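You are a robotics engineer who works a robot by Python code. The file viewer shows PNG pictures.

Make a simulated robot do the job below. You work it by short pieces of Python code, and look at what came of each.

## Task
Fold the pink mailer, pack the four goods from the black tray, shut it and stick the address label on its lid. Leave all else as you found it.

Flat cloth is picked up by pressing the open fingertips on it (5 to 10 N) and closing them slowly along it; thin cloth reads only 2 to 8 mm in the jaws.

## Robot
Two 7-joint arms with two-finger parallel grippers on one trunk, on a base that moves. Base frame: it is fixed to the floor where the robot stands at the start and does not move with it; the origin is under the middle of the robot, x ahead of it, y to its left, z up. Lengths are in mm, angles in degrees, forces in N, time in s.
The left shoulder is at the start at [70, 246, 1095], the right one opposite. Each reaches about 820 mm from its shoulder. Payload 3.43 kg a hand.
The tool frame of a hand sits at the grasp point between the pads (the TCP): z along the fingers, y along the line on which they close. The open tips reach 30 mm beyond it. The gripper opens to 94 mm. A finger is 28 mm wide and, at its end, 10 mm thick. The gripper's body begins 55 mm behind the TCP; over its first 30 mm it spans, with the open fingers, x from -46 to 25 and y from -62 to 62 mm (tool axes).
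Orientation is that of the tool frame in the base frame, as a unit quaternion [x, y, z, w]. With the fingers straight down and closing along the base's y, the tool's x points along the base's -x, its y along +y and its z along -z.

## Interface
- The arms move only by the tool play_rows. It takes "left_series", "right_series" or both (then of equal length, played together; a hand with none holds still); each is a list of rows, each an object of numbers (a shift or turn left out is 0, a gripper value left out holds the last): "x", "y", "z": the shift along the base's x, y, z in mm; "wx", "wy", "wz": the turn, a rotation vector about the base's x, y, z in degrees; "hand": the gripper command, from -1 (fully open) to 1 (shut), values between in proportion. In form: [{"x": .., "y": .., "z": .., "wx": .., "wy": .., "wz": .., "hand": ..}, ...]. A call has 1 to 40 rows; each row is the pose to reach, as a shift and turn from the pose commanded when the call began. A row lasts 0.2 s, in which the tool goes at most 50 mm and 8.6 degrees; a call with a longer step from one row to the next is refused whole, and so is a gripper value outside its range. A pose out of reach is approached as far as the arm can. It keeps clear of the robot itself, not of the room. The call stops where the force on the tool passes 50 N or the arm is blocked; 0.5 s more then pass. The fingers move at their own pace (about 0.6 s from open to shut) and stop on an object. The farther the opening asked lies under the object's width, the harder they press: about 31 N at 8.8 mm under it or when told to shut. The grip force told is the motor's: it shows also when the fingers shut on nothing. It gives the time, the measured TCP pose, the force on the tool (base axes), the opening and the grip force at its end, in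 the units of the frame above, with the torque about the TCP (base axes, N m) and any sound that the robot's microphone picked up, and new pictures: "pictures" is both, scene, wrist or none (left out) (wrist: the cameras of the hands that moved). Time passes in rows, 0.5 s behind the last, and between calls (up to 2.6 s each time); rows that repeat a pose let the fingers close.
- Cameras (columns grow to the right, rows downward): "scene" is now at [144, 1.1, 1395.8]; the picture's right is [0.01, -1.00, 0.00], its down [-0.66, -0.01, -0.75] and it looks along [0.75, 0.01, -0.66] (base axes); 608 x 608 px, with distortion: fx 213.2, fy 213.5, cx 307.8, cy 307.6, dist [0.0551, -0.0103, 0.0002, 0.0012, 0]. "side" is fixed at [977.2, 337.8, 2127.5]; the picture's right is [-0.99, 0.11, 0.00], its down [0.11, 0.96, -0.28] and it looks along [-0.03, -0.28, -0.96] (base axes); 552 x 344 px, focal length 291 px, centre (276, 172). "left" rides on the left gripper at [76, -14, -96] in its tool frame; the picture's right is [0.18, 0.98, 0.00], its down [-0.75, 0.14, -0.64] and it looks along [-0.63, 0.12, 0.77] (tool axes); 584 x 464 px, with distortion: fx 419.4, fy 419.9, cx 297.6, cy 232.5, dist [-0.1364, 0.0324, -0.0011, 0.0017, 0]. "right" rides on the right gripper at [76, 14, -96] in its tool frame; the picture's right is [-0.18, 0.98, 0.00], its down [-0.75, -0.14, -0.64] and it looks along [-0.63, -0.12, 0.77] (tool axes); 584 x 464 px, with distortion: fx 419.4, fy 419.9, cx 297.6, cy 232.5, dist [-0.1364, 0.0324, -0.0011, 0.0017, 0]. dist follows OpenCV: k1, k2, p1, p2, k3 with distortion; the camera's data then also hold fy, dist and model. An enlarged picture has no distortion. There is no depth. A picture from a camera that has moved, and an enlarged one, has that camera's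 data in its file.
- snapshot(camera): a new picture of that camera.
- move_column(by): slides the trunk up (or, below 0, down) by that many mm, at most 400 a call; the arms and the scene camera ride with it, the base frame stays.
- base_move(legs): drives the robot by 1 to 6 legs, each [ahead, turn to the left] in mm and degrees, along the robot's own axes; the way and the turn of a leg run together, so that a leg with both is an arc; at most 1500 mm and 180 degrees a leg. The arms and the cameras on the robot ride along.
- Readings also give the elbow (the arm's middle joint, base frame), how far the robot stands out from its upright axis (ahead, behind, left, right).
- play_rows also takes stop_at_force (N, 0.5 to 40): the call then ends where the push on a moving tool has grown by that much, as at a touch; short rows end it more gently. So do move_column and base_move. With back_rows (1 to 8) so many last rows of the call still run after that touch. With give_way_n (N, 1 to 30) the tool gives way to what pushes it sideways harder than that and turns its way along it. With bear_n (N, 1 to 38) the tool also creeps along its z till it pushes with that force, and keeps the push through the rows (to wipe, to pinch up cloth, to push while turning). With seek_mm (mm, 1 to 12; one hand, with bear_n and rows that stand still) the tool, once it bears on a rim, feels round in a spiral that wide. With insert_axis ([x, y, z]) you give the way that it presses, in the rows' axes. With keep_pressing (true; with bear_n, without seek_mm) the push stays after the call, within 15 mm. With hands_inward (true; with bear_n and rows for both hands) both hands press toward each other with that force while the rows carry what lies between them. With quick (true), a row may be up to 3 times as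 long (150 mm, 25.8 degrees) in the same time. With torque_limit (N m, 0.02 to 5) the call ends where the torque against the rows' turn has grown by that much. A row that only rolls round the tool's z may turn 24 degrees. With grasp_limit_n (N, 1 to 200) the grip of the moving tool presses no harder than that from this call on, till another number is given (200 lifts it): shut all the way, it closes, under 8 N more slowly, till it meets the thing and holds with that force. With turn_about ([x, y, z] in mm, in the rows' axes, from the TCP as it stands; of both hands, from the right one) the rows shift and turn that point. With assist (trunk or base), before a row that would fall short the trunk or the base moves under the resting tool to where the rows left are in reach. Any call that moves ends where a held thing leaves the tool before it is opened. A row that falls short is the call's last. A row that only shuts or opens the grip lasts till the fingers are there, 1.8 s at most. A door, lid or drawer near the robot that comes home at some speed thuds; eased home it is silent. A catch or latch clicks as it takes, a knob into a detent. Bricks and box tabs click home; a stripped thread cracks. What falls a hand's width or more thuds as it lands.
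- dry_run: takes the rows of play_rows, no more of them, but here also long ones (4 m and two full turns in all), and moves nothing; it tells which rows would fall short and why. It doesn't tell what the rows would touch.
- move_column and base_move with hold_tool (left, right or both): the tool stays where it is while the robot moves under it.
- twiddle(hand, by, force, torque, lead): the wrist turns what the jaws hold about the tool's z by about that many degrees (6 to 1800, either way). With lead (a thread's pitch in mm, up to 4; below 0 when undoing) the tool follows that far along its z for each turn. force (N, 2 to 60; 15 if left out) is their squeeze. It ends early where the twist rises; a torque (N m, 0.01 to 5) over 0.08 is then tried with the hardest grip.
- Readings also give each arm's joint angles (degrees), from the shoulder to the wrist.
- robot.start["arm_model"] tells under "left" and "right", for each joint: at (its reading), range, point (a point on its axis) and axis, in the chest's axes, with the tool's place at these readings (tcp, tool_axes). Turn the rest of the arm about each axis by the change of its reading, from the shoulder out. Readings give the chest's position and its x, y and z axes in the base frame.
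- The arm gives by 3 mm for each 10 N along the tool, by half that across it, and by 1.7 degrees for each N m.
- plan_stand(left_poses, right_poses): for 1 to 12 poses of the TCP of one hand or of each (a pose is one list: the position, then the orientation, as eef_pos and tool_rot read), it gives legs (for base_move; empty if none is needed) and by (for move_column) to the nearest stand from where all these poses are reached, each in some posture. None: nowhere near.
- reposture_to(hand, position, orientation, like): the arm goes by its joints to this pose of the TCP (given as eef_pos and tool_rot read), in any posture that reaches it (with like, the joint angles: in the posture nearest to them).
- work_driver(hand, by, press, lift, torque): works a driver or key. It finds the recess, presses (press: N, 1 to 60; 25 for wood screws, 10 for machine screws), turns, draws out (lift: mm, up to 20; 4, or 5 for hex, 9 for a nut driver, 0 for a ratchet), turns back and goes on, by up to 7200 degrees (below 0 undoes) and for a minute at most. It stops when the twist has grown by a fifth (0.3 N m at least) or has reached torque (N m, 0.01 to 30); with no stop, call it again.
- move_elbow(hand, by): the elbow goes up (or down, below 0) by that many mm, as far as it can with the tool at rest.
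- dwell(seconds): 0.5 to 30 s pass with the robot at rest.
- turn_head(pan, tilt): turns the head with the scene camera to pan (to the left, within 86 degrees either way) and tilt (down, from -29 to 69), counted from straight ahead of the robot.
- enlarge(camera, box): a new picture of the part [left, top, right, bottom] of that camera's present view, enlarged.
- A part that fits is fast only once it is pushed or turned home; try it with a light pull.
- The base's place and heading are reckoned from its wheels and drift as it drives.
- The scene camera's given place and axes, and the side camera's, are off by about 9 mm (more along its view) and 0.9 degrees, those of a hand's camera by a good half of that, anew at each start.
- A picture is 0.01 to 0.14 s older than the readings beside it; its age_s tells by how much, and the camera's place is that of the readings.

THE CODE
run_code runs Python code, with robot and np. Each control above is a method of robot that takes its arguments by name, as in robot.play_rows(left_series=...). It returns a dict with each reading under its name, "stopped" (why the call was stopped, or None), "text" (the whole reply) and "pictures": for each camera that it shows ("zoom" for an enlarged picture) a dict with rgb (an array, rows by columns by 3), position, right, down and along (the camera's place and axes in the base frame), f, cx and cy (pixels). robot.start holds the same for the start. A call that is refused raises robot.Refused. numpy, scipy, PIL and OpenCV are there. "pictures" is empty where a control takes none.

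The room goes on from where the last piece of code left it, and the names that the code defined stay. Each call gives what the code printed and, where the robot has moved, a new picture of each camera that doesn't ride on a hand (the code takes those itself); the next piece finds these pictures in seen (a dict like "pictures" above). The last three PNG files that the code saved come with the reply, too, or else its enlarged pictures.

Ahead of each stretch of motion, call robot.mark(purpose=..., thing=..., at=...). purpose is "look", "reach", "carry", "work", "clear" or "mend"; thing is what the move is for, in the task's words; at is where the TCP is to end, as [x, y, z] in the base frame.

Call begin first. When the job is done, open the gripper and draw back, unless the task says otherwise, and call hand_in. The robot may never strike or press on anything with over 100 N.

Request:
begin()

```text
The code runs in /workdir/runs/start0.
clock: 0.0
left_eef_pos: [386.4, 597.3, 1076.8]
left_tool_rot: [-0.001, 1.0, 0.0, 0.0]
left_force: [-0.2, -0.2, 0.1]
left_moment: [0.02, -0.03, 0.0]
left_finger_gap: 93.7
left_finger_force: 0.0
left_joint angles: [151.6, 8.7, -56.8, 84.4, 45.4, -87.3, -35.5]
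left_elbow: [219.7, 316.3, 1334.6]
right_eef_pos: [442.8, -538.1, 1082.6]
right_tool_rot: [0.0, 1.0, 0.0, 0.0]
right_force: [-0.3, -0.3, 0.0]
right_moment: [0.0, -0.04, -0.02]
right_finger_gap: 93.8
right_finger_force: 0.1
right_joint angles: [149.1, 78.2, 50.6, 83.8, 43.1, 141.9, 127.7]
right_elbow: [126.2, -525.6, 1153.2]
trunk travel left (down, up): [-675.0, 165.0]
robot x, y, heading: [-1.6, 3.2, -0.1]
stands out: [502.0, 272.0, 659.0, 601.0]
chest position: [0.7, -1.4, 1095.0]
chest axes: [[1.0, 0.0, -0.0001], [0.0, 1.0, 0.0], [0.0001, 0.0, 1.0]]
head pan, tilt: [0.7, 41.1]
at 0 s; pictures: scene, side
```

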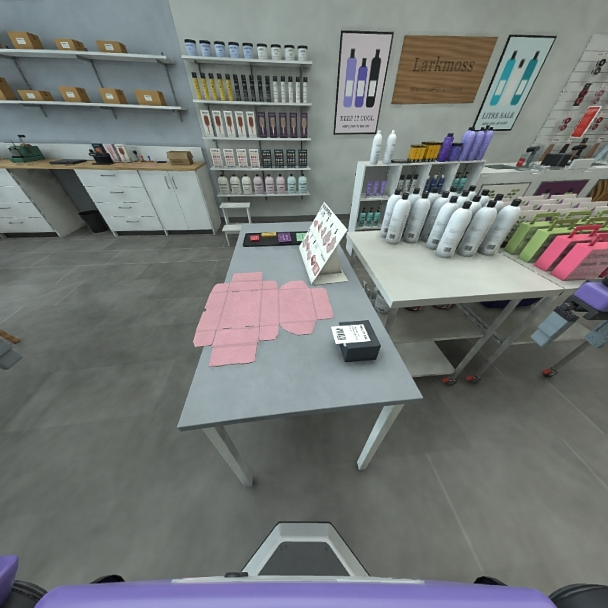

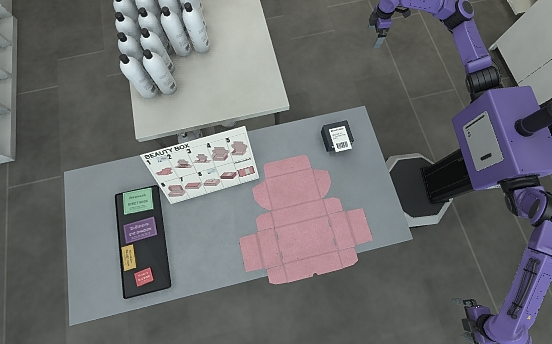

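```python
import json
print(robot.start.keys())
print(robot.start['text'][:3000] if 'text' in robot.start else '')
for k,v in robot.start['pictures'].items():
    print(k,{a:b for a,b in v.items() if a!='rgb'})
a=robot.enlarge(camera='side',box=[135,115,270,215])
b=robot.enlarge(camera='side',box=[225,140,385,295])
c=robot.enlarge(camera='side',box=[100,175,200,310])
```

```text
dict_keys(['stopped', 'text', 'clock', 'left_eef_pos', 'left_tool_rot', 'left_force', 'left_moment', 'left_finger_gap', 'left_finger_force', 'left_joint angles', 'left_elbow', 'right_eef_pos', 'right_tool_rot', 'right_force', 'right_moment', 'right_finger_gap', 'right_finger_force', 'right_joint angles', 'right_elbow', 'trunk travel left (down, up)', 'robot x, y, heading', 'stands out', 'chest position', 'chest axes', 'head pan, tilt', 'pictures', 'arm_model'])
clock: 0.0
left_eef_pos: [386.4, 597.3, 1076.8]
left_tool_rot: [-0.001, 1.0, 0.0, 0.0]
left_force: [-0.2, -0.2, 0.1]
left_moment: [0.02, -0.03, 0.0]
left_finger_gap: 93.7
left_finger_force: 0.0
left_joint angles: [151.6, 8.7, -56.8, 84.4, 45.4, -87.3, -35.5]
left_elbow: [219.7, 316.3, 1334.6]
right_eef_pos: [442.8, -538.1, 1082.6]
right_tool_rot: [0.0, 1.0, 0.0, 0.0]
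right_force: [-0.3, -0.3, 0.0]
right_moment: [0.0, -0.04, -0.02]
right_finger_gap: 93.8
right_finger_force: 0.1
right_joint angles: [149.1, 78.2, 50.6, 83.8, 43.1, 141.9, 127.7]
right_elbow: [126.2, -525.6, 1153.2]
trunk travel left (down, up): [-675.0, 165.0]
robot x, y, heading: [-1.6, 3.2, -0.1]
stands out: [502.0, 272.0, 659.0, 601.0]
chest position: [0.7, -1.4, 1095.0]
chest axes: [[1.0, 0.0, -0.0001], [0.0, 1.0, 0.0], [0.0001, 0.0, 1.0]]
head pan, tilt: [0.7, 41.1]
scene {'position': array([1.4400e+02, 1.1000e+00, 1.3958e+03]), 'right': array([ 0.0118, -0.9999,  0.    ]), 'down': array([-0.6574, -0.0077, -0.7535]), 'along': array([ 0.7534,  0.0089, -0.6575]), 'f': 213.2, 'cx': 307.8, 'cy': 307.6, 'fy': 213.5, 'dist': array([ 0.0551, -0.0103,  0.0002,  0.0012,  0.    ]), 'model': 'radial', 'age_s': 0.035}
right {'position': array([ 365.6, -523.6, 1177.7]), 'right': array([0.1847, 0.9828, 0.0021]), 'down': array([ 0.7537, -0.143 ,  0.6415]), 'along': array([ 0.6308, -0.1169, -0.7671]), 'f': 419.4, 'cx': 297.6, 'cy': 232.5, 'fy': 419.9, 'dist': array([-0.1364,  0.0324, -0.0011,  0.0017,  0.    ]), 'model': 'radial', 'age_s': 0.025}
left {'position': array([ 310.2,  581.8, 1173.5]), 'right': array([-0.1831,  0.9831,  0.001 ]), 'down': array([0.7527, 0.1395, 0.6434]), 'along': array([ 0.6324,  0.1185, -0.7655]), 'f': 419.4, 'cx': 297.6, 'cy': 232.5, 'fy': 419.9, 'dist': array([-0.1364,  0.0324, -0.0011,  0.0017,  0.    ]), 'model': 'radial', 'age_s': 0.034}
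side {'position': array([ 977.2,  337.8, 2127.5]), 'right': array([-0.994 ,  0.1098,  0.    ]), 'down': array([ 0.1055,  0.9551, -0.277 ]), 'along': array([-0.0304, -0.2753, -0.9609]), 'f': 290.6, 'cx': 276.0, 'cy': 172.0, 'age_s': 0.079}
at 0 s; pictures: 002_zoom.png, 003_zoom.png, 004_zoom.png
```

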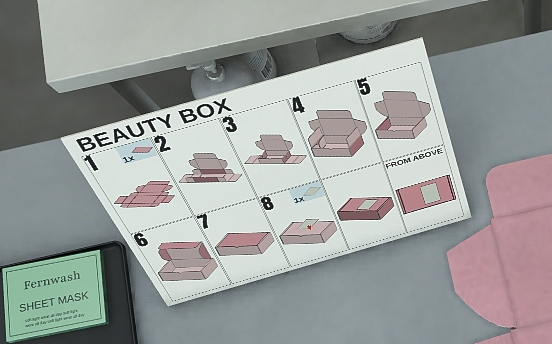

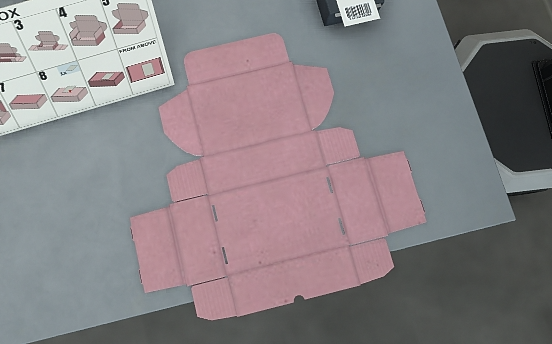

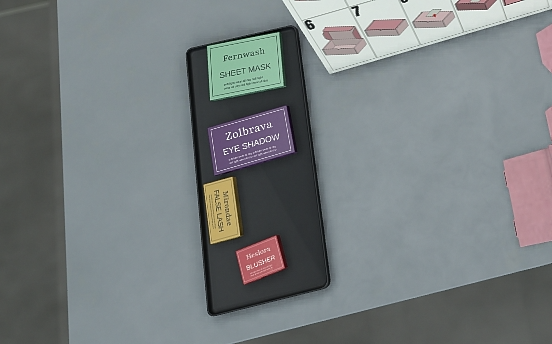

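```python
a=robot.enlarge(camera='side',box=[150,140,200,182])
b=robot.enlarge(camera='side',box=[195,130,252,172])
c=robot.enlarge(camera='side',box=[160,165,215,205])
```

```text
at 0 s; pictures: 005_zoom.png, 006_zoom.png, 007_zoom.png
```

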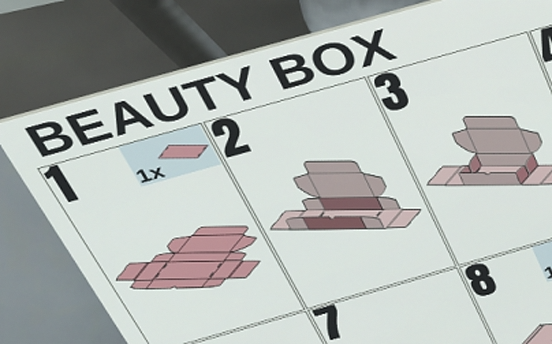

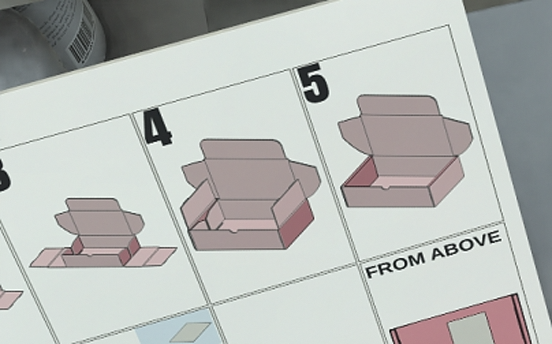

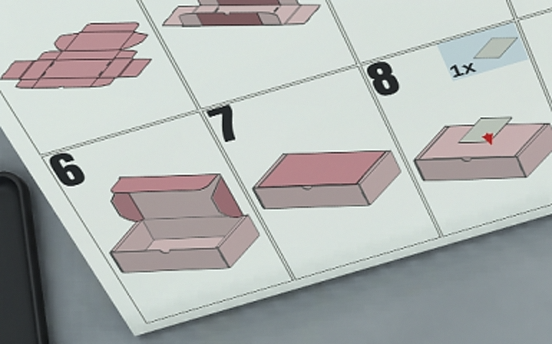

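```python
a=robot.enlarge(camera='side',box=[200,155,262,197])
b=robot.enlarge(camera='scene',box=[180,250,345,380])
c=robot.enlarge(camera='scene',box=[315,305,395,375])
```

```text
at 0 s; pictures: 008_zoom.png, 009_zoom.png, 010_zoom.png
```

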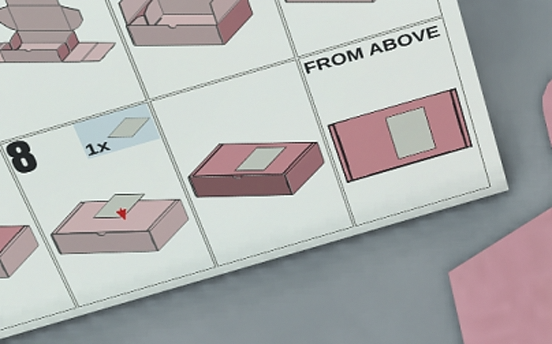

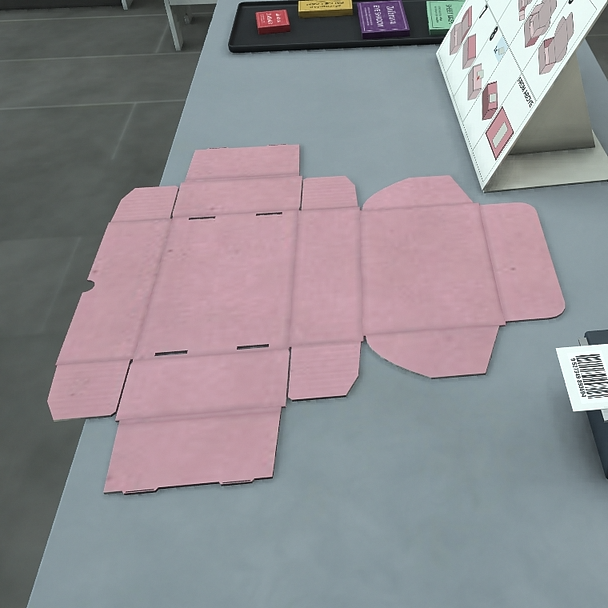

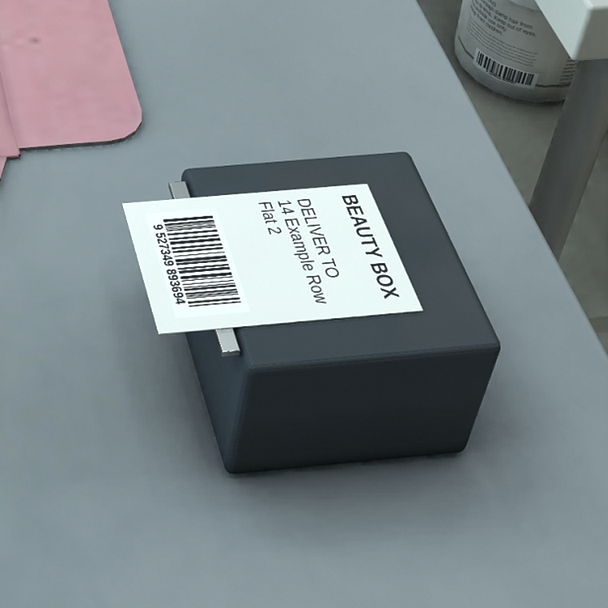

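```python
import numpy as np, cv2
from PIL import Image, ImageDraw
from scipy.spatial.transform import Rotation as Rot
np.set_printoptions(precision=1,suppress=True,linewidth=160)
def ray(p,u,v):
    fy=p.get('fy',p['f'])
    if 'dist' in p and p['dist'] is not None and np.any(np.array(p['dist'])!=0):
        K=np.array([[p['f'],0,p['cx']],[0,fy,p['cy']],[0,0,1.]])
        xy=cv2.undistortPointsIter(np.array([[[u,v]]],float),K,np.array(p['dist'],float),None,None,(cv2.TERM_CRITERIA_COUNT|cv2.TERM_CRITERIA_EPS,50,1e-9))[0,0]
    else: xy=np.array([(u-p['cx'])/p['f'],(v-p['cy'])/fy])
    d=np.array(p['along'])+xy[0]*np.array(p['right'])+xy[1]*np.array(p['down'])
    return np.array(p['position'],float),d/np.linalg.norm(d)
def onz(p,u,v,z):
    o,d=ray(p,u,v); return o+d*(z-o[2])/d[2]
def tri(*obs):
    A=np.zeros((3,3));b=np.zeros(3);rs=[]
    for p,u,v in obs:
        o,d=ray(p,u,v);M=np.eye(3)-np.outer(d,d);A+=M;b+=M@o;rs.append((o,M))
    X=np.linalg.solve(A,b)
    return X,[round(float(np.linalg.norm(M@(X-o))),1) for o,M in rs]
def proj(p,X):
    X=np.atleast_2d(np.array(X,float))-np.array(p['position'])
    c=np.stack([X@np.array(p['right']),X@np.array(p['down']),X@np.array(p['along'])],1)
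    x=c[:,0]/c[:,2];y=c[:,1]/c[:,2]
    if 'dist' in p and p['dist'] is not None:
        k1,k2,p1,p2,k3=p['dist'];r2=x*x+y*y;s=1+k1*r2+k2*r2**2+k3*r2**3
        x,y=x*s+2*p1*x*y+p2*(r2+2*x*x),y*s+p1*(r2+2*y*y)+2*p2*x*y
    return np.stack([p['f']*x+p['cx'],p.get('fy',p['f'])*y+p['cy']],1)
def zoom(cam,box):
    return robot.enlarge(camera=cam,box=[int(b) for b in box])['pictures']['zoom']
def save(p,name,s=1):
    im=Image.fromarray(np.asarray(p['rgb'] if isinstance(p,dict) else p).astype(np.uint8))
    if s!=1: im=im.resize((int(im.width*s),int(im.height*s)),Image.BICUBIC)
    im.save(name)
S0=robot.start['pictures']
zs=zoom('side',[230,145,380,295]); zc=zoom('scene',[185,250,340,385])
print({k:v for k,v in zs.items() if k!='rgb'},zs['rgb'].shape)
print({k:v for k,v in zc.items() if k!='rgb'},zc['rgb'].shape)
save(zs,'a.png',2.5);save(zc,'b.png',2)
print(json.dumps(robot.start['arm_model'],default=lambda x:np.array(x).tolist()))
```

```text
{'position': array([ 977.2,  337.8, 2127.5]), 'right': array([-1. ,  0.1,  0. ]), 'down': array([ 0.1,  1. , -0.3]), 'along': array([-0. , -0.3, -1. ]), 'f': 666.4, 'cx': 209.5, 'cy': 61.9, 'age_s': 0.079} (344, 552, 3)
{'position': array([ 144. ,    1.1, 1395.8]), 'right': array([ 0., -1.,  0.]), 'down': array([-0.7, -0. , -0.8]), 'along': array([ 0.8,  0. , -0.7]), 'f': 846.5, 'cx': 480.5, 'cy': 265.4, 'age_s': 0.035} (608, 608, 3)
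{"left": {"at": [151.56, 8.69, -56.8, 84.43, 45.37, -87.26, -35.48], "range": [[-66.0, 170.0], [-23.0, 147.0], [-147.0, 147.0], [2.0, 144.0], [-164.0, 164.0], [-164.0, 164.0], [-172.0, 172.0]], "point": [[69.9, 177.1, 0.1], [69.9, 246.3, 0.1], [110.8, 259.5, 75.6], [218.7, 314.6, 240.7], [281.1, 406.4, 236.9], [386.9, 597.0, 171.9], [386.9, 597.0, 116.9]], "axis": [[0.0, -1.0, 0.0], [-0.8794, 0.0, 0.4762], [-0.4707, -0.1511, -0.8693], [-0.7752, 0.5413, 0.3257], [-0.465, -0.8379, 0.2858], [0.5025, -0.7052, 0.5002], [-0.0002, -0.0001, 1.0]], "slides": [false, false, false, false, false, false, false], "tcp": [386.9, 597.0, -18.1], "tool_axes": [[-1.0, -0.0001, -0.0002], [-0.0001, 1.0, 0.0001], [0.0002, 0.0001, -1.0]]}, "right": {"at": [149.09, 78.25, 50.58, 83.77, 43.1, 141.89, 127.68], "range": [[-66.0, 170.0], [-23.0, 147.0], [-147.0, 147.0], [2.0, 144.0], [-164.0, 164.0], [-164.0, 164.0], [-172.0, 172.0]], "point": [[69.9, -177.0, 0.1], [69.9, -246.2, 0.1], [79.0, -331.3, 15.3], [127.8, -525.0, 60.3], [228.4, -549.0, 100.8], [442.0, -537.6, 178.1], [442.0, -537.7, 123.1]], "axis": [[0.0, -1.0, 0.0], [0.858, 0.0, -0.5136], [0.1046, -0.979, 0.1748], [-0.3435, 0.1294, 0.9302], [0.9391, 0.0501, 0.3399], [0.6854, 0.5292, -0.5002], [0.0001, -0.0003, -1.0]], "slides": [false, false, false, false, false, false, false], "tcp": [442.1, -537.7, -11.9], "tool_axes": [[-1.0, -0.0001, -0.0001], [0.0, 1.0, -0.0003], [0.0001, -0.0003, -1.0]]}}
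at 0 s; pictures: a.png, b.png
```

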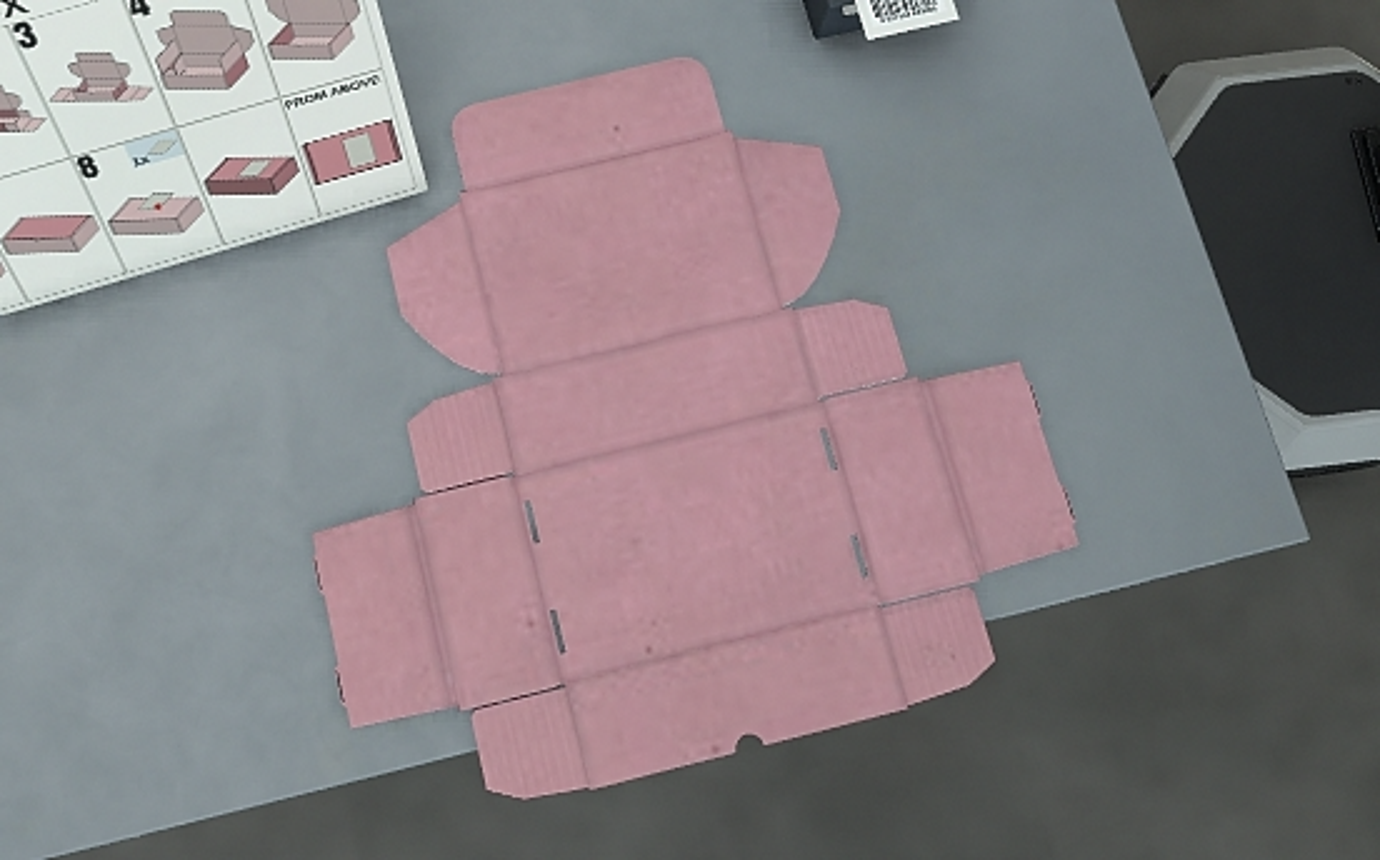

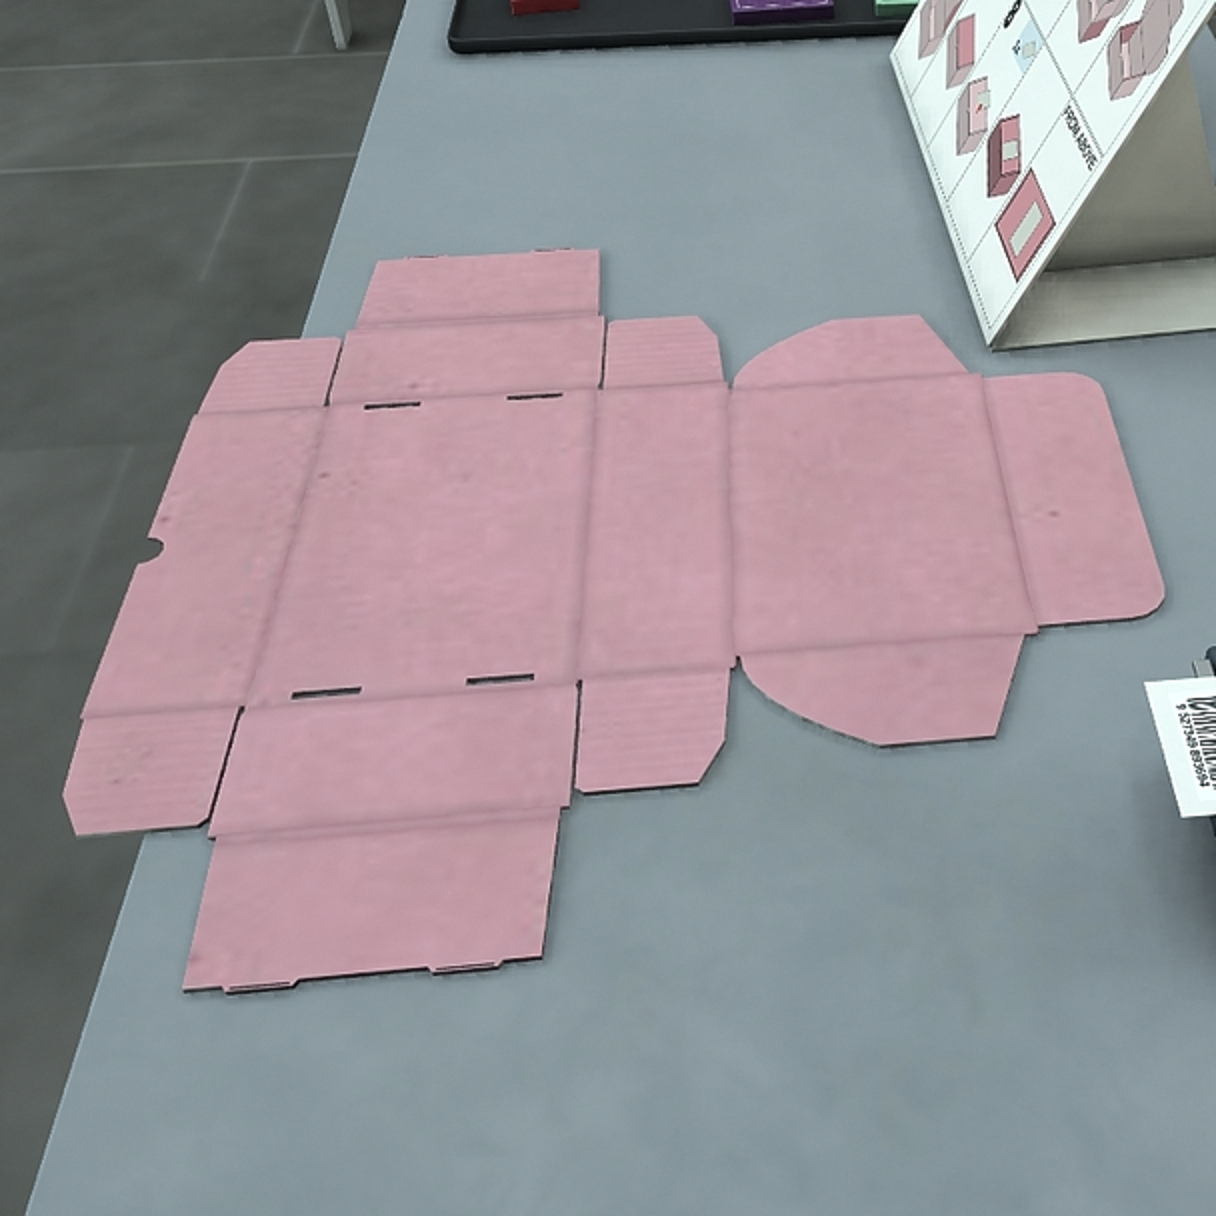

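```python
pts={'bFL':((566,686),(327,405)),'bFR':((880,605),(245,707)),'bBL':((514,475),(601,388)),'bBR':((822,400),(579,681)),
'sRF':((1078,546),(184,989)),'sRB':((1020,362),(543,956)),'sLF':((352,727),(377,261)),'sLB':((314,534),(599,249)),
'fR':((907,708),(81,718)),'fL':((592,790),(193,415)),'hR':((790,308),(738,657)),'hL':((499,375),(731,387)),
'lR':((733,131),(1038,631)),'lL':((461,191),(982,374)),'wRtip':((822,148),(996,735)),'wLtip':((388,247),(918,315)),
'eFR':((994,660),(77,834)),'eBR':((906,375),(578,790)),'notch':((749,735),(163,548))}
P={}
for k,(a,b) in pts.items():
    X,e=tri((zs,a[0]/2.5-.3,a[1]/2.5-.3),(zc,b[0]/2-.25,b[1]/2-.25));P[k]=X;print(k,X,e)
sc=S0['scene'];sd=S0['side']
for n,a,b in [('tNL',(412,239),(178,428)),('tNR',(365,106),(423,397)),('tFL',(69,325),(243,223))]:
    print(n,tri((sd,*a),(sc,*b)))
save(sd,'a.png',2.5);save(sc,'b.png',2)
```

```text
bFL [947.7 382.5 791.6] [5.0, 5.0]
bFR [700.1 348.9 795.9] [4.1, 4.1]
bBL [969.9 221.9 790.1] [6.8, 6.8]
bBR [719.5 189.6 796.5] [5.7, 5.7]
sRF [540.5 321.1 798.9] [3.1, 3.1]
sRB [558.  176.  799.8] [4.3, 4.3]
sLF [1112.3  396.2  788.6] [7.0, 7.0]
sLB [1130.7  250.5  788.2] [7.5, 7.5]
fR [692.2 425.4 795.5] [3.8, 3.8]
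fL [936.8 458.6 791.6] [4.9, 4.9]
hR [734.4 113.5 798.9] [5.4, 5.4]
hL [973.3 142.7 789.5] [7.9, 7.9]
lR [758.5 -37.8 796.1] [7.8, 7.8]
lL [988.9 -10.7 790.3] [9.7, 9.7]
wRtip [687.  -15.6 796.7] [7.1, 7.1]
wLtip [1052.9   30.2  790.1] [10.0, 10.0]
eFR [620.7 397.9 797.6] [3.5, 3.5]
eBR [649.7 177.3 797.6] [5.6, 5.6]
notch [814.6 431.4 795.4] [3.6, 3.6]
tNL (array([362.5, 334.6, 793.9]), [2.1, 2.1])
tNR (array([ 448.7, -330.4,  800. ]), [8.6, 8.6])
tFL (array([1868.8,  527.7,  776.9]), [8.2, 8.2])
at 0 s; pictures: a.png, b.png
```

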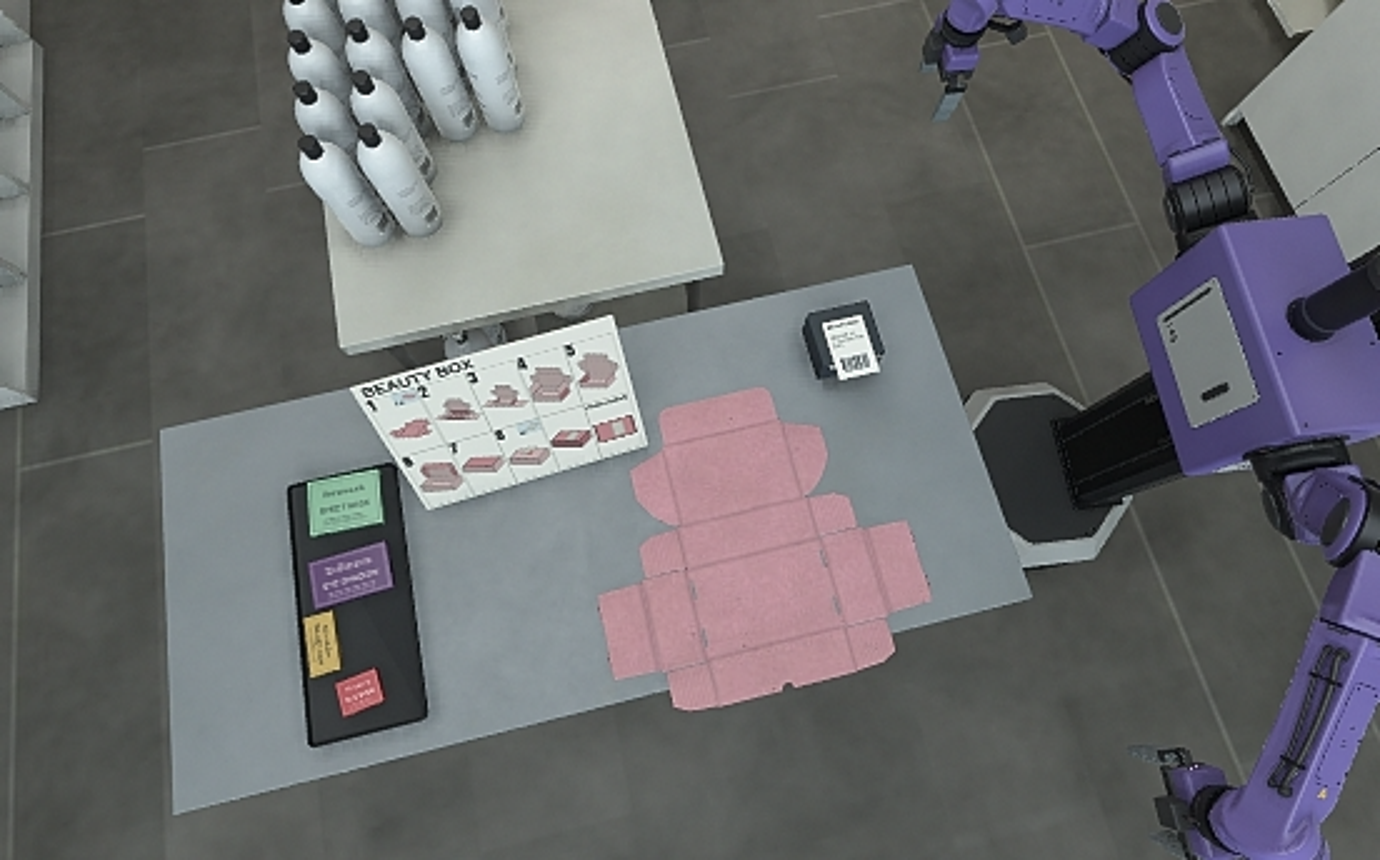

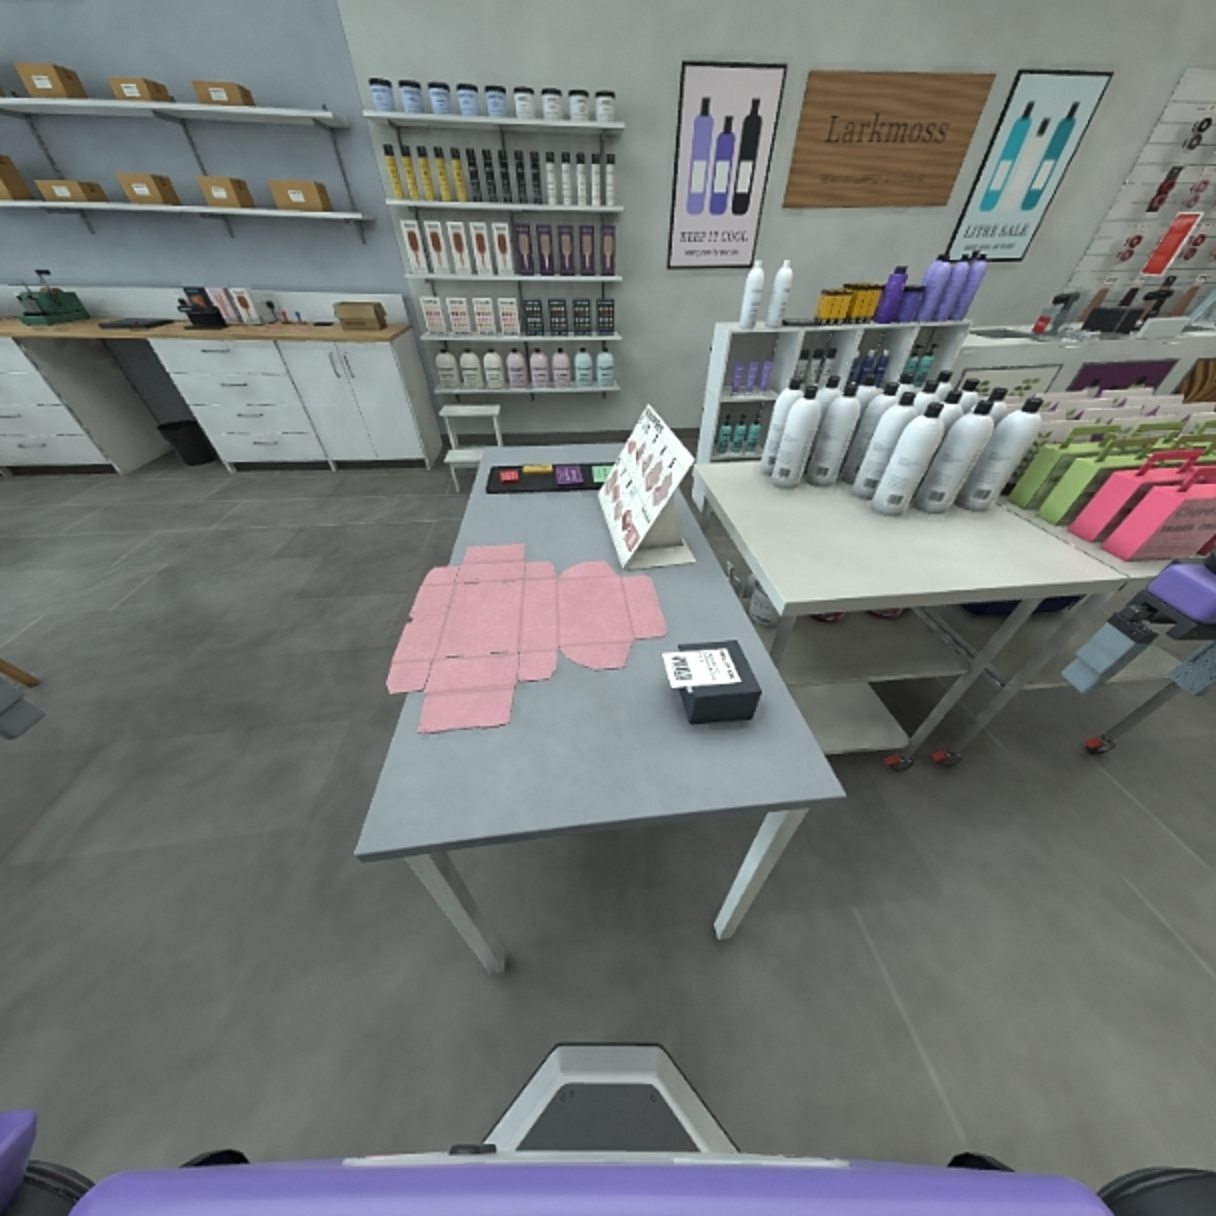

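```python
im=np.concatenate([S0['left']['rgb'],S0['right']['rgb']],1);save(im,'a.png')
z1=zoom('scene',[518,265,608,355]);z2=zoom('scene',[0,200,200,400])
save(np.concatenate([z1['rgb'],z2['rgb']],1),'b.png')
z3=zoom('side',[355,0,435,55]);z4=zoom('side',[440,285,530,344])
save(np.concatenate([z3['rgb'],z4['rgb']],1),'c.png')
print('chair',onz(sc,18,340,0),onz(sc,5,333,100))
print('leg',onz(sc,250,486,0),onz(sc,361,469,0))
print('base',tri((sd,384,168),(sc,330,522)),tri((sd,388,208),(sc,278,522)))
```

```text
chair [1319.5 2357.4    0. ] [1304.6 2353.7  100. ]
leg [385.6 293.9   0. ] [ 459.8 -273.7    0. ]
base (array([240.8, -90.9, 387.5]), [22.4, 22.4]) (array([237. , 118.2, 280. ]), [7.5, 7.5])
at 0 s; pictures: a.png, b.png, c.png
```

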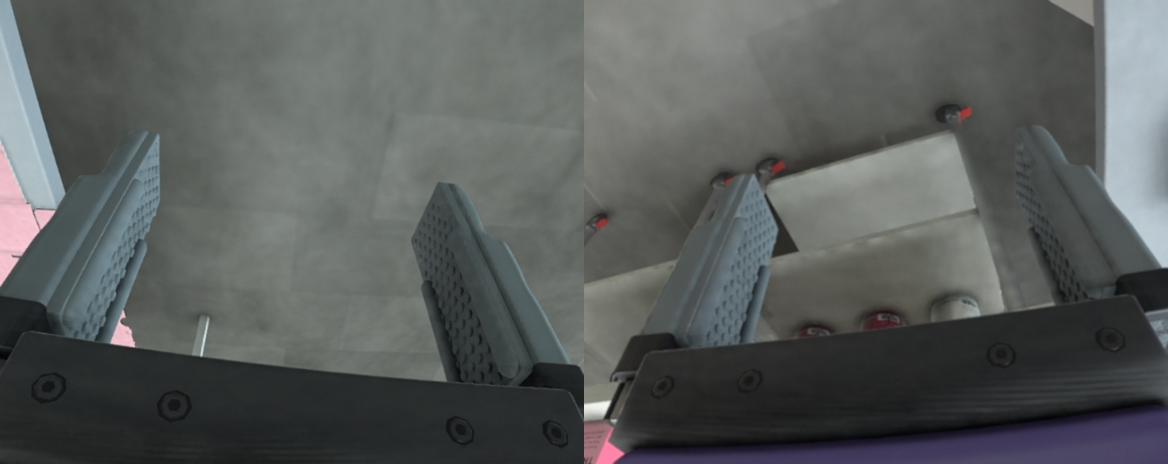

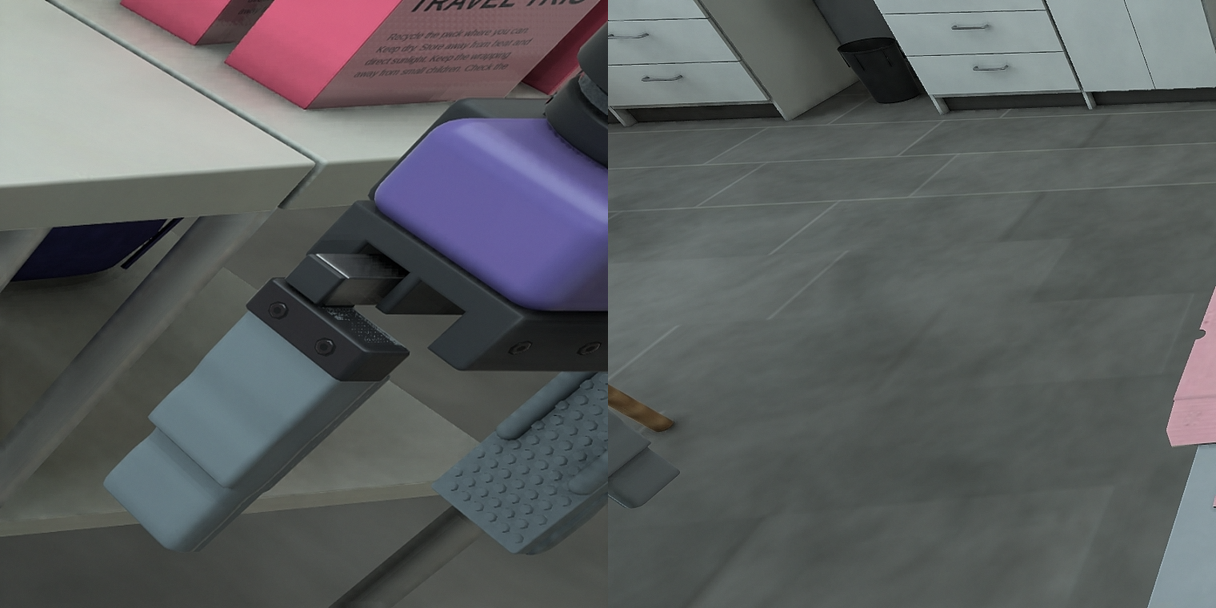

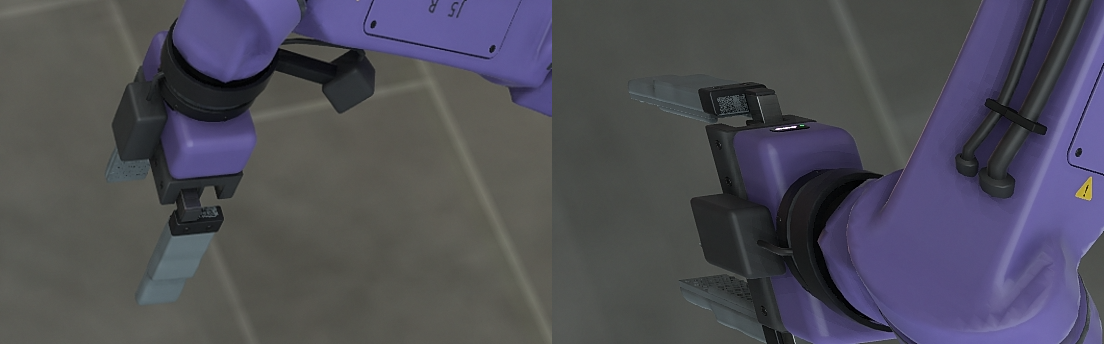

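```python
robot.mark(purpose='look',thing='the way to the long side of the table',at=[386,597,1077])
r=robot.turn_head(pan=75,tilt=41)
print(r['text'][-300:])
```

```text
]
right_elbow: [126.2, -525.6, 1153.2]
trunk travel left (down, up): [-675.0, 165.0]
robot x, y, heading: [-1.6, 3.2, -0.1]
stands out: [502.0, 272.0, 659.0, 601.0]
chest position: [0.7, -1.4, 1095.0]
chest axes: [[1.0, 0.0, -0.0001], [0.0, 1.0, 0.0], [0.0001, 0.0, 1.0]]
head pan, tilt: [75.1, 41.1]
at 2 s; pictures: scene, side
```

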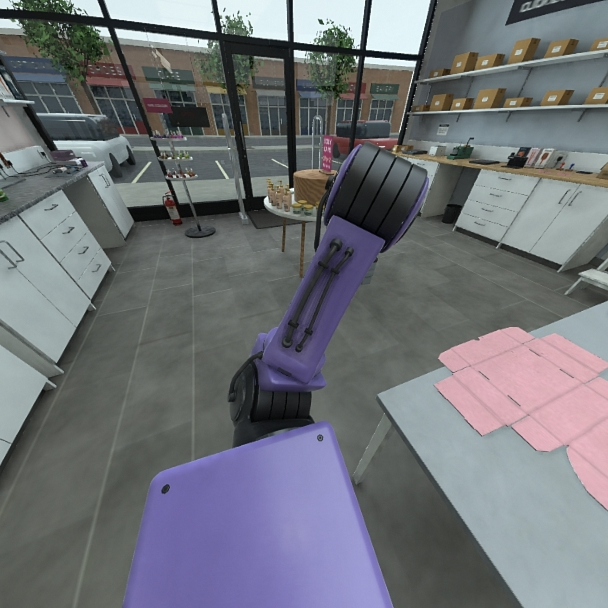

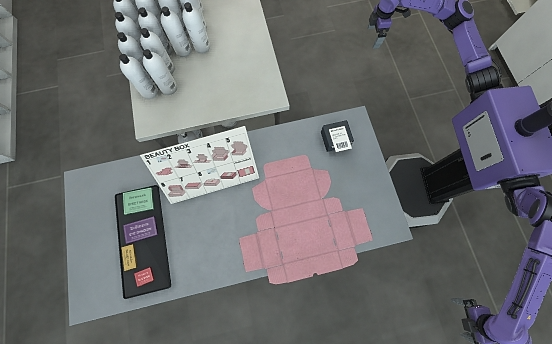

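```python
s2=seen['scene']
for uv in [(0,470),(52,385),(95,308),(112,270),(300,277)]: print(uv,onz(s2,*uv,0))
for uv in [(0,222),(100,165)]: print(uv,onz(s2,*uv,900))
print(onz(sd,490,50,0),onz(sd,520,95,0))
AM=robot.start['arm_model']
def fk(h,q,full=False):
    m=AM[h];R=np.eye(3);t=np.zeros(3);pts=[];axs=[]
    for i in range(7):
        p=np.array(m['point'][i]);a=np.array(m['axis'][i]);a=a/np.linalg.norm(a)
        pts.append(R@p+t);axs.append(R@a)
        Ri=Rot.from_rotvec(a*np.radians(q[i]-m['at'][i])).as_matrix()
        t=R@(p-Ri@p)+t;R=R@Ri
    T=R@np.array(m['tcp'])+t;Rt=R@np.array(m['tool_axes']).T
    return (T,Rt,pts,axs) if full else (T,Rt)
def ik(h,T,Rt,q0,n=100):
    q=np.array(q0,float);lo,hi=np.array(AM[h]['range']).T
    for i in range(n):
        t,R,pts,axs=fk(h,q,True)
        e=np.r_[T-t,200*Rot.from_matrix(Rt@R.T).as_rotvec()]
        if np.linalg.norm(e)<.3:break
        J=np.array([np.r_[np.cross(a,t-p),200*a] for p,a in zip(pts,axs)]).T
        dq=np.degrees(J.T@np.linalg.solve(J@J.T+100*np.eye(6),e));dq*=min(1,10/np.abs(dq).max())
        q=np.clip(q+dq,lo+3,hi-3)
    return q,np.linalg.norm(e),pts
for h in('left','right'):
    T,Rt,pts,axs=fk(h,[0]*7,True);print(h,T,Rt,np.array(pts),np.round(axs,2).tolist())
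```

```text
(0, 470) [-1368.8   822.1     0. ]
(52, 385) [-1395.9  1314.9     0. ]
(95, 308) [-1483.3  2156.7     0. ]
(112, 270) [-1600.3  2900.1     0. ]
(300, 277) [ 538.9 2195.4    0. ]
(0, 222) [-1325.   1839.7   900. ]
(100, 165) [-1584.6  3908.1   900. ]
[-1054.8 -1162.      0. ] [-1163.4  -707.8     0. ]
left [  70.   246.3 -813.9] [[-1. -0.  0.]
 [-0.  1. -0.]
 [-0. -0. -1.]] [[  69.9  177.1    0.1]
 [  69.9  246.3    0.1]
 [  69.9  246.4  -86.8]
 [  40.3  246.3 -289.4]
 [  70.   246.4 -396.4]
 [  70.   246.4 -623.9]
 [  70.   246.4 -678.9]] [[0.0, -1.0, 0.0], [1.0, 0.0, 0.0], [-0.0, -0.0, 1.0], [-0.0, 1.0, -0.0], [-0.0, 0.0, 1.0], [-0.0, -0.87, 0.5], [-0.0, 0.0, 1.0]]
right [  70.1 -246.  -813.9] [[-1. -0.  0.]
 [-0.  1.  0.]
 [-0.  0. -1.]] [[  69.9 -177.     0.1]
 [  69.9 -246.2    0.1]
 [  69.9 -246.2  -86.8]
 [  40.3 -246.1 -289.4]
 [  70.  -246.1 -396.5]
 [  70.1 -246.1 -623.9]
 [  70.  -246.  -678.9]] [[0.0, -1.0, 0.0], [-1.0, 0.0, -0.0], [0.0, 0.0, -1.0], [-0.0, 1.0, 0.0], [0.0, 0.0, -1.0], [0.0, -0.87, -0.5], [0.0, 0.0, -1.0]]
at 2 s; pictures: none, as the robot has not moved
```

```python
def brief(r,hs=('left','right')):
    s='t=%.1f stop=%s'%(r['clock'],r['stopped'])
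    for h in hs:
        s+='\n %s pos %s F %s M %s gap %.1f gf %.1f'%(h,r[h+'_eef_pos'],r[h+'_force'],r[h+'_moment'],r[h+'_finger_gap'],r[h+'_finger_force'])
    print(s)
robot.mark(purpose='reach',thing='pink mailer',at=[815,290,1080])
r=robot.base_move(legs=[[0,82],[380,0],[455,-74.5],[427,0],[0,-90]])
print(r['text'])
r=robot.turn_head(pan=0,tilt=58)
last=r
```

```text
clock: 17.3
left_eef_pos: [1430.5, 405.7, 1076.4]
left_tool_rot: [0.662, 0.75, -0.001, 0.0]
left_force: [0.4, -0.2, 0.3]
left_moment: [-0.02, -0.03, -0.03]
left_finger_gap: 93.7
left_finger_force: 0.1
left_joint angles: [151.7, 8.9, -56.6, 84.3, 45.1, -87.2, -35.3]
left_elbow: [1131.5, 538.8, 1335.5]
right_eef_pos: [309.5, 211.4, 1083.5]
right_tool_rot: [0.663, 0.749, -0.001, 0.0]
right_force: [0.6, -0.5, -0.1]
right_moment: [-0.01, 0.0, 0.01]
right_finger_gap: 93.8
right_finger_force: 0.0
right_joint angles: [149.2, 78.2, 50.5, 83.7, 43.0, 142.0, 127.6]
right_elbow: [282.3, 526.2, 1154.5]
trunk travel left (down, up): [-675.0, 165.0]
robot x, y, heading: [792.3, 717.8, -83.1]
stands out: [503.0, 272.0, 660.0, 601.0]
chest position: [789.6, 716.3, 1094.6]
chest axes: [[0.1225, -0.9925, -0.0005], [0.9925, 0.1225, -0.0004], [0.0004, -0.0004, 1.0]]
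head pan, tilt: [75.1, 41.1]
cut short: leg 3
at 19 s; pictures: scene, side
```

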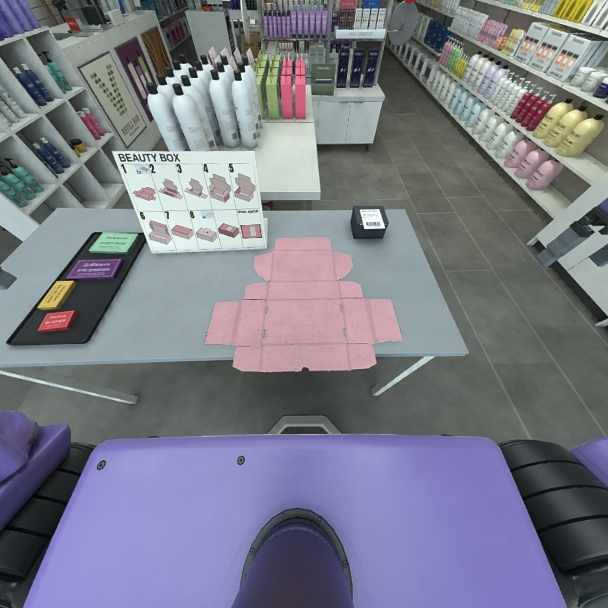

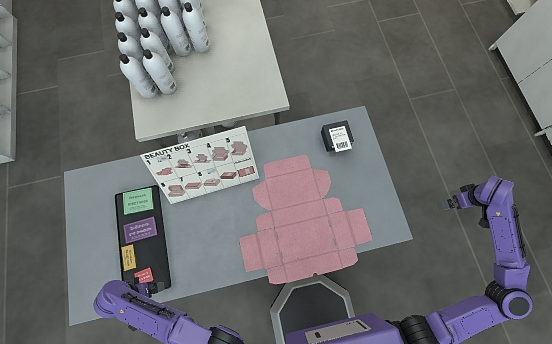

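```python
print(last['text'])
zA=zoom('scene',[198,275,308,385]);zB=zoom('scene',[298,275,408,385]);zC=zoom('scene',[245,215,365,335])
np.set_printoptions(precision=3)
print({k:v for k,v in zA.items() if k!='rgb'})
np.set_printoptions(precision=1)
save(zA,'a.png',2);save(zB,'b.png',2);save(zC,'c.png',2)
```

```text
clock: 19.1
left_eef_pos: [1430.0, 405.9, 1076.9]
left_tool_rot: [0.663, 0.749, -0.001, 0.0]
left_force: [0.2, 0.3, 0.6]
left_moment: [-0.03, 0.03, 0.03]
left_finger_gap: 93.7
left_finger_force: 0.1
left_joint angles: [151.7, 8.9, -56.6, 84.3, 45.1, -87.2, -35.3]
left_elbow: [1131.5, 538.8, 1335.5]
right_eef_pos: [309.0, 211.7, 1083.4]
right_tool_rot: [0.663, 0.749, -0.001, 0.0]
right_force: [0.0, 0.7, 1.1]
right_moment: [0.0, 0.02, -0.04]
right_finger_gap: 93.8
right_finger_force: 0.0
right_joint angles: [149.2, 78.2, 50.5, 83.8, 43.0, 142.0, 127.6]
right_elbow: [282.3, 526.2, 1154.5]
trunk travel left (down, up): [-675.0, 165.0]
robot x, y, heading: [792.3, 717.8, -83.1]
stands out: [502.0, 272.0, 659.0, 601.0]
chest position: [789.2, 716.6, 1094.6]
chest axes: [[0.1225, -0.9925, -0.0001], [0.9925, 0.1225, 0.0001], [0.0, -0.0001, 1.0]]
head pan, tilt: [0.1, 57.9]
{'position': array([ 804.5,  591.9, 1370.7]), 'right': array([-0.992, -0.124, -0.   ]), 'down': array([-0.105,  0.841, -0.531]), 'along': array([ 0.066, -0.527, -0.847]), 'f': 1186.5, 'cx': 605.1, 'cy': 180.7, 'age_s': 0.034}
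at 19 s; pictures: a.png, b.png, c.png
```

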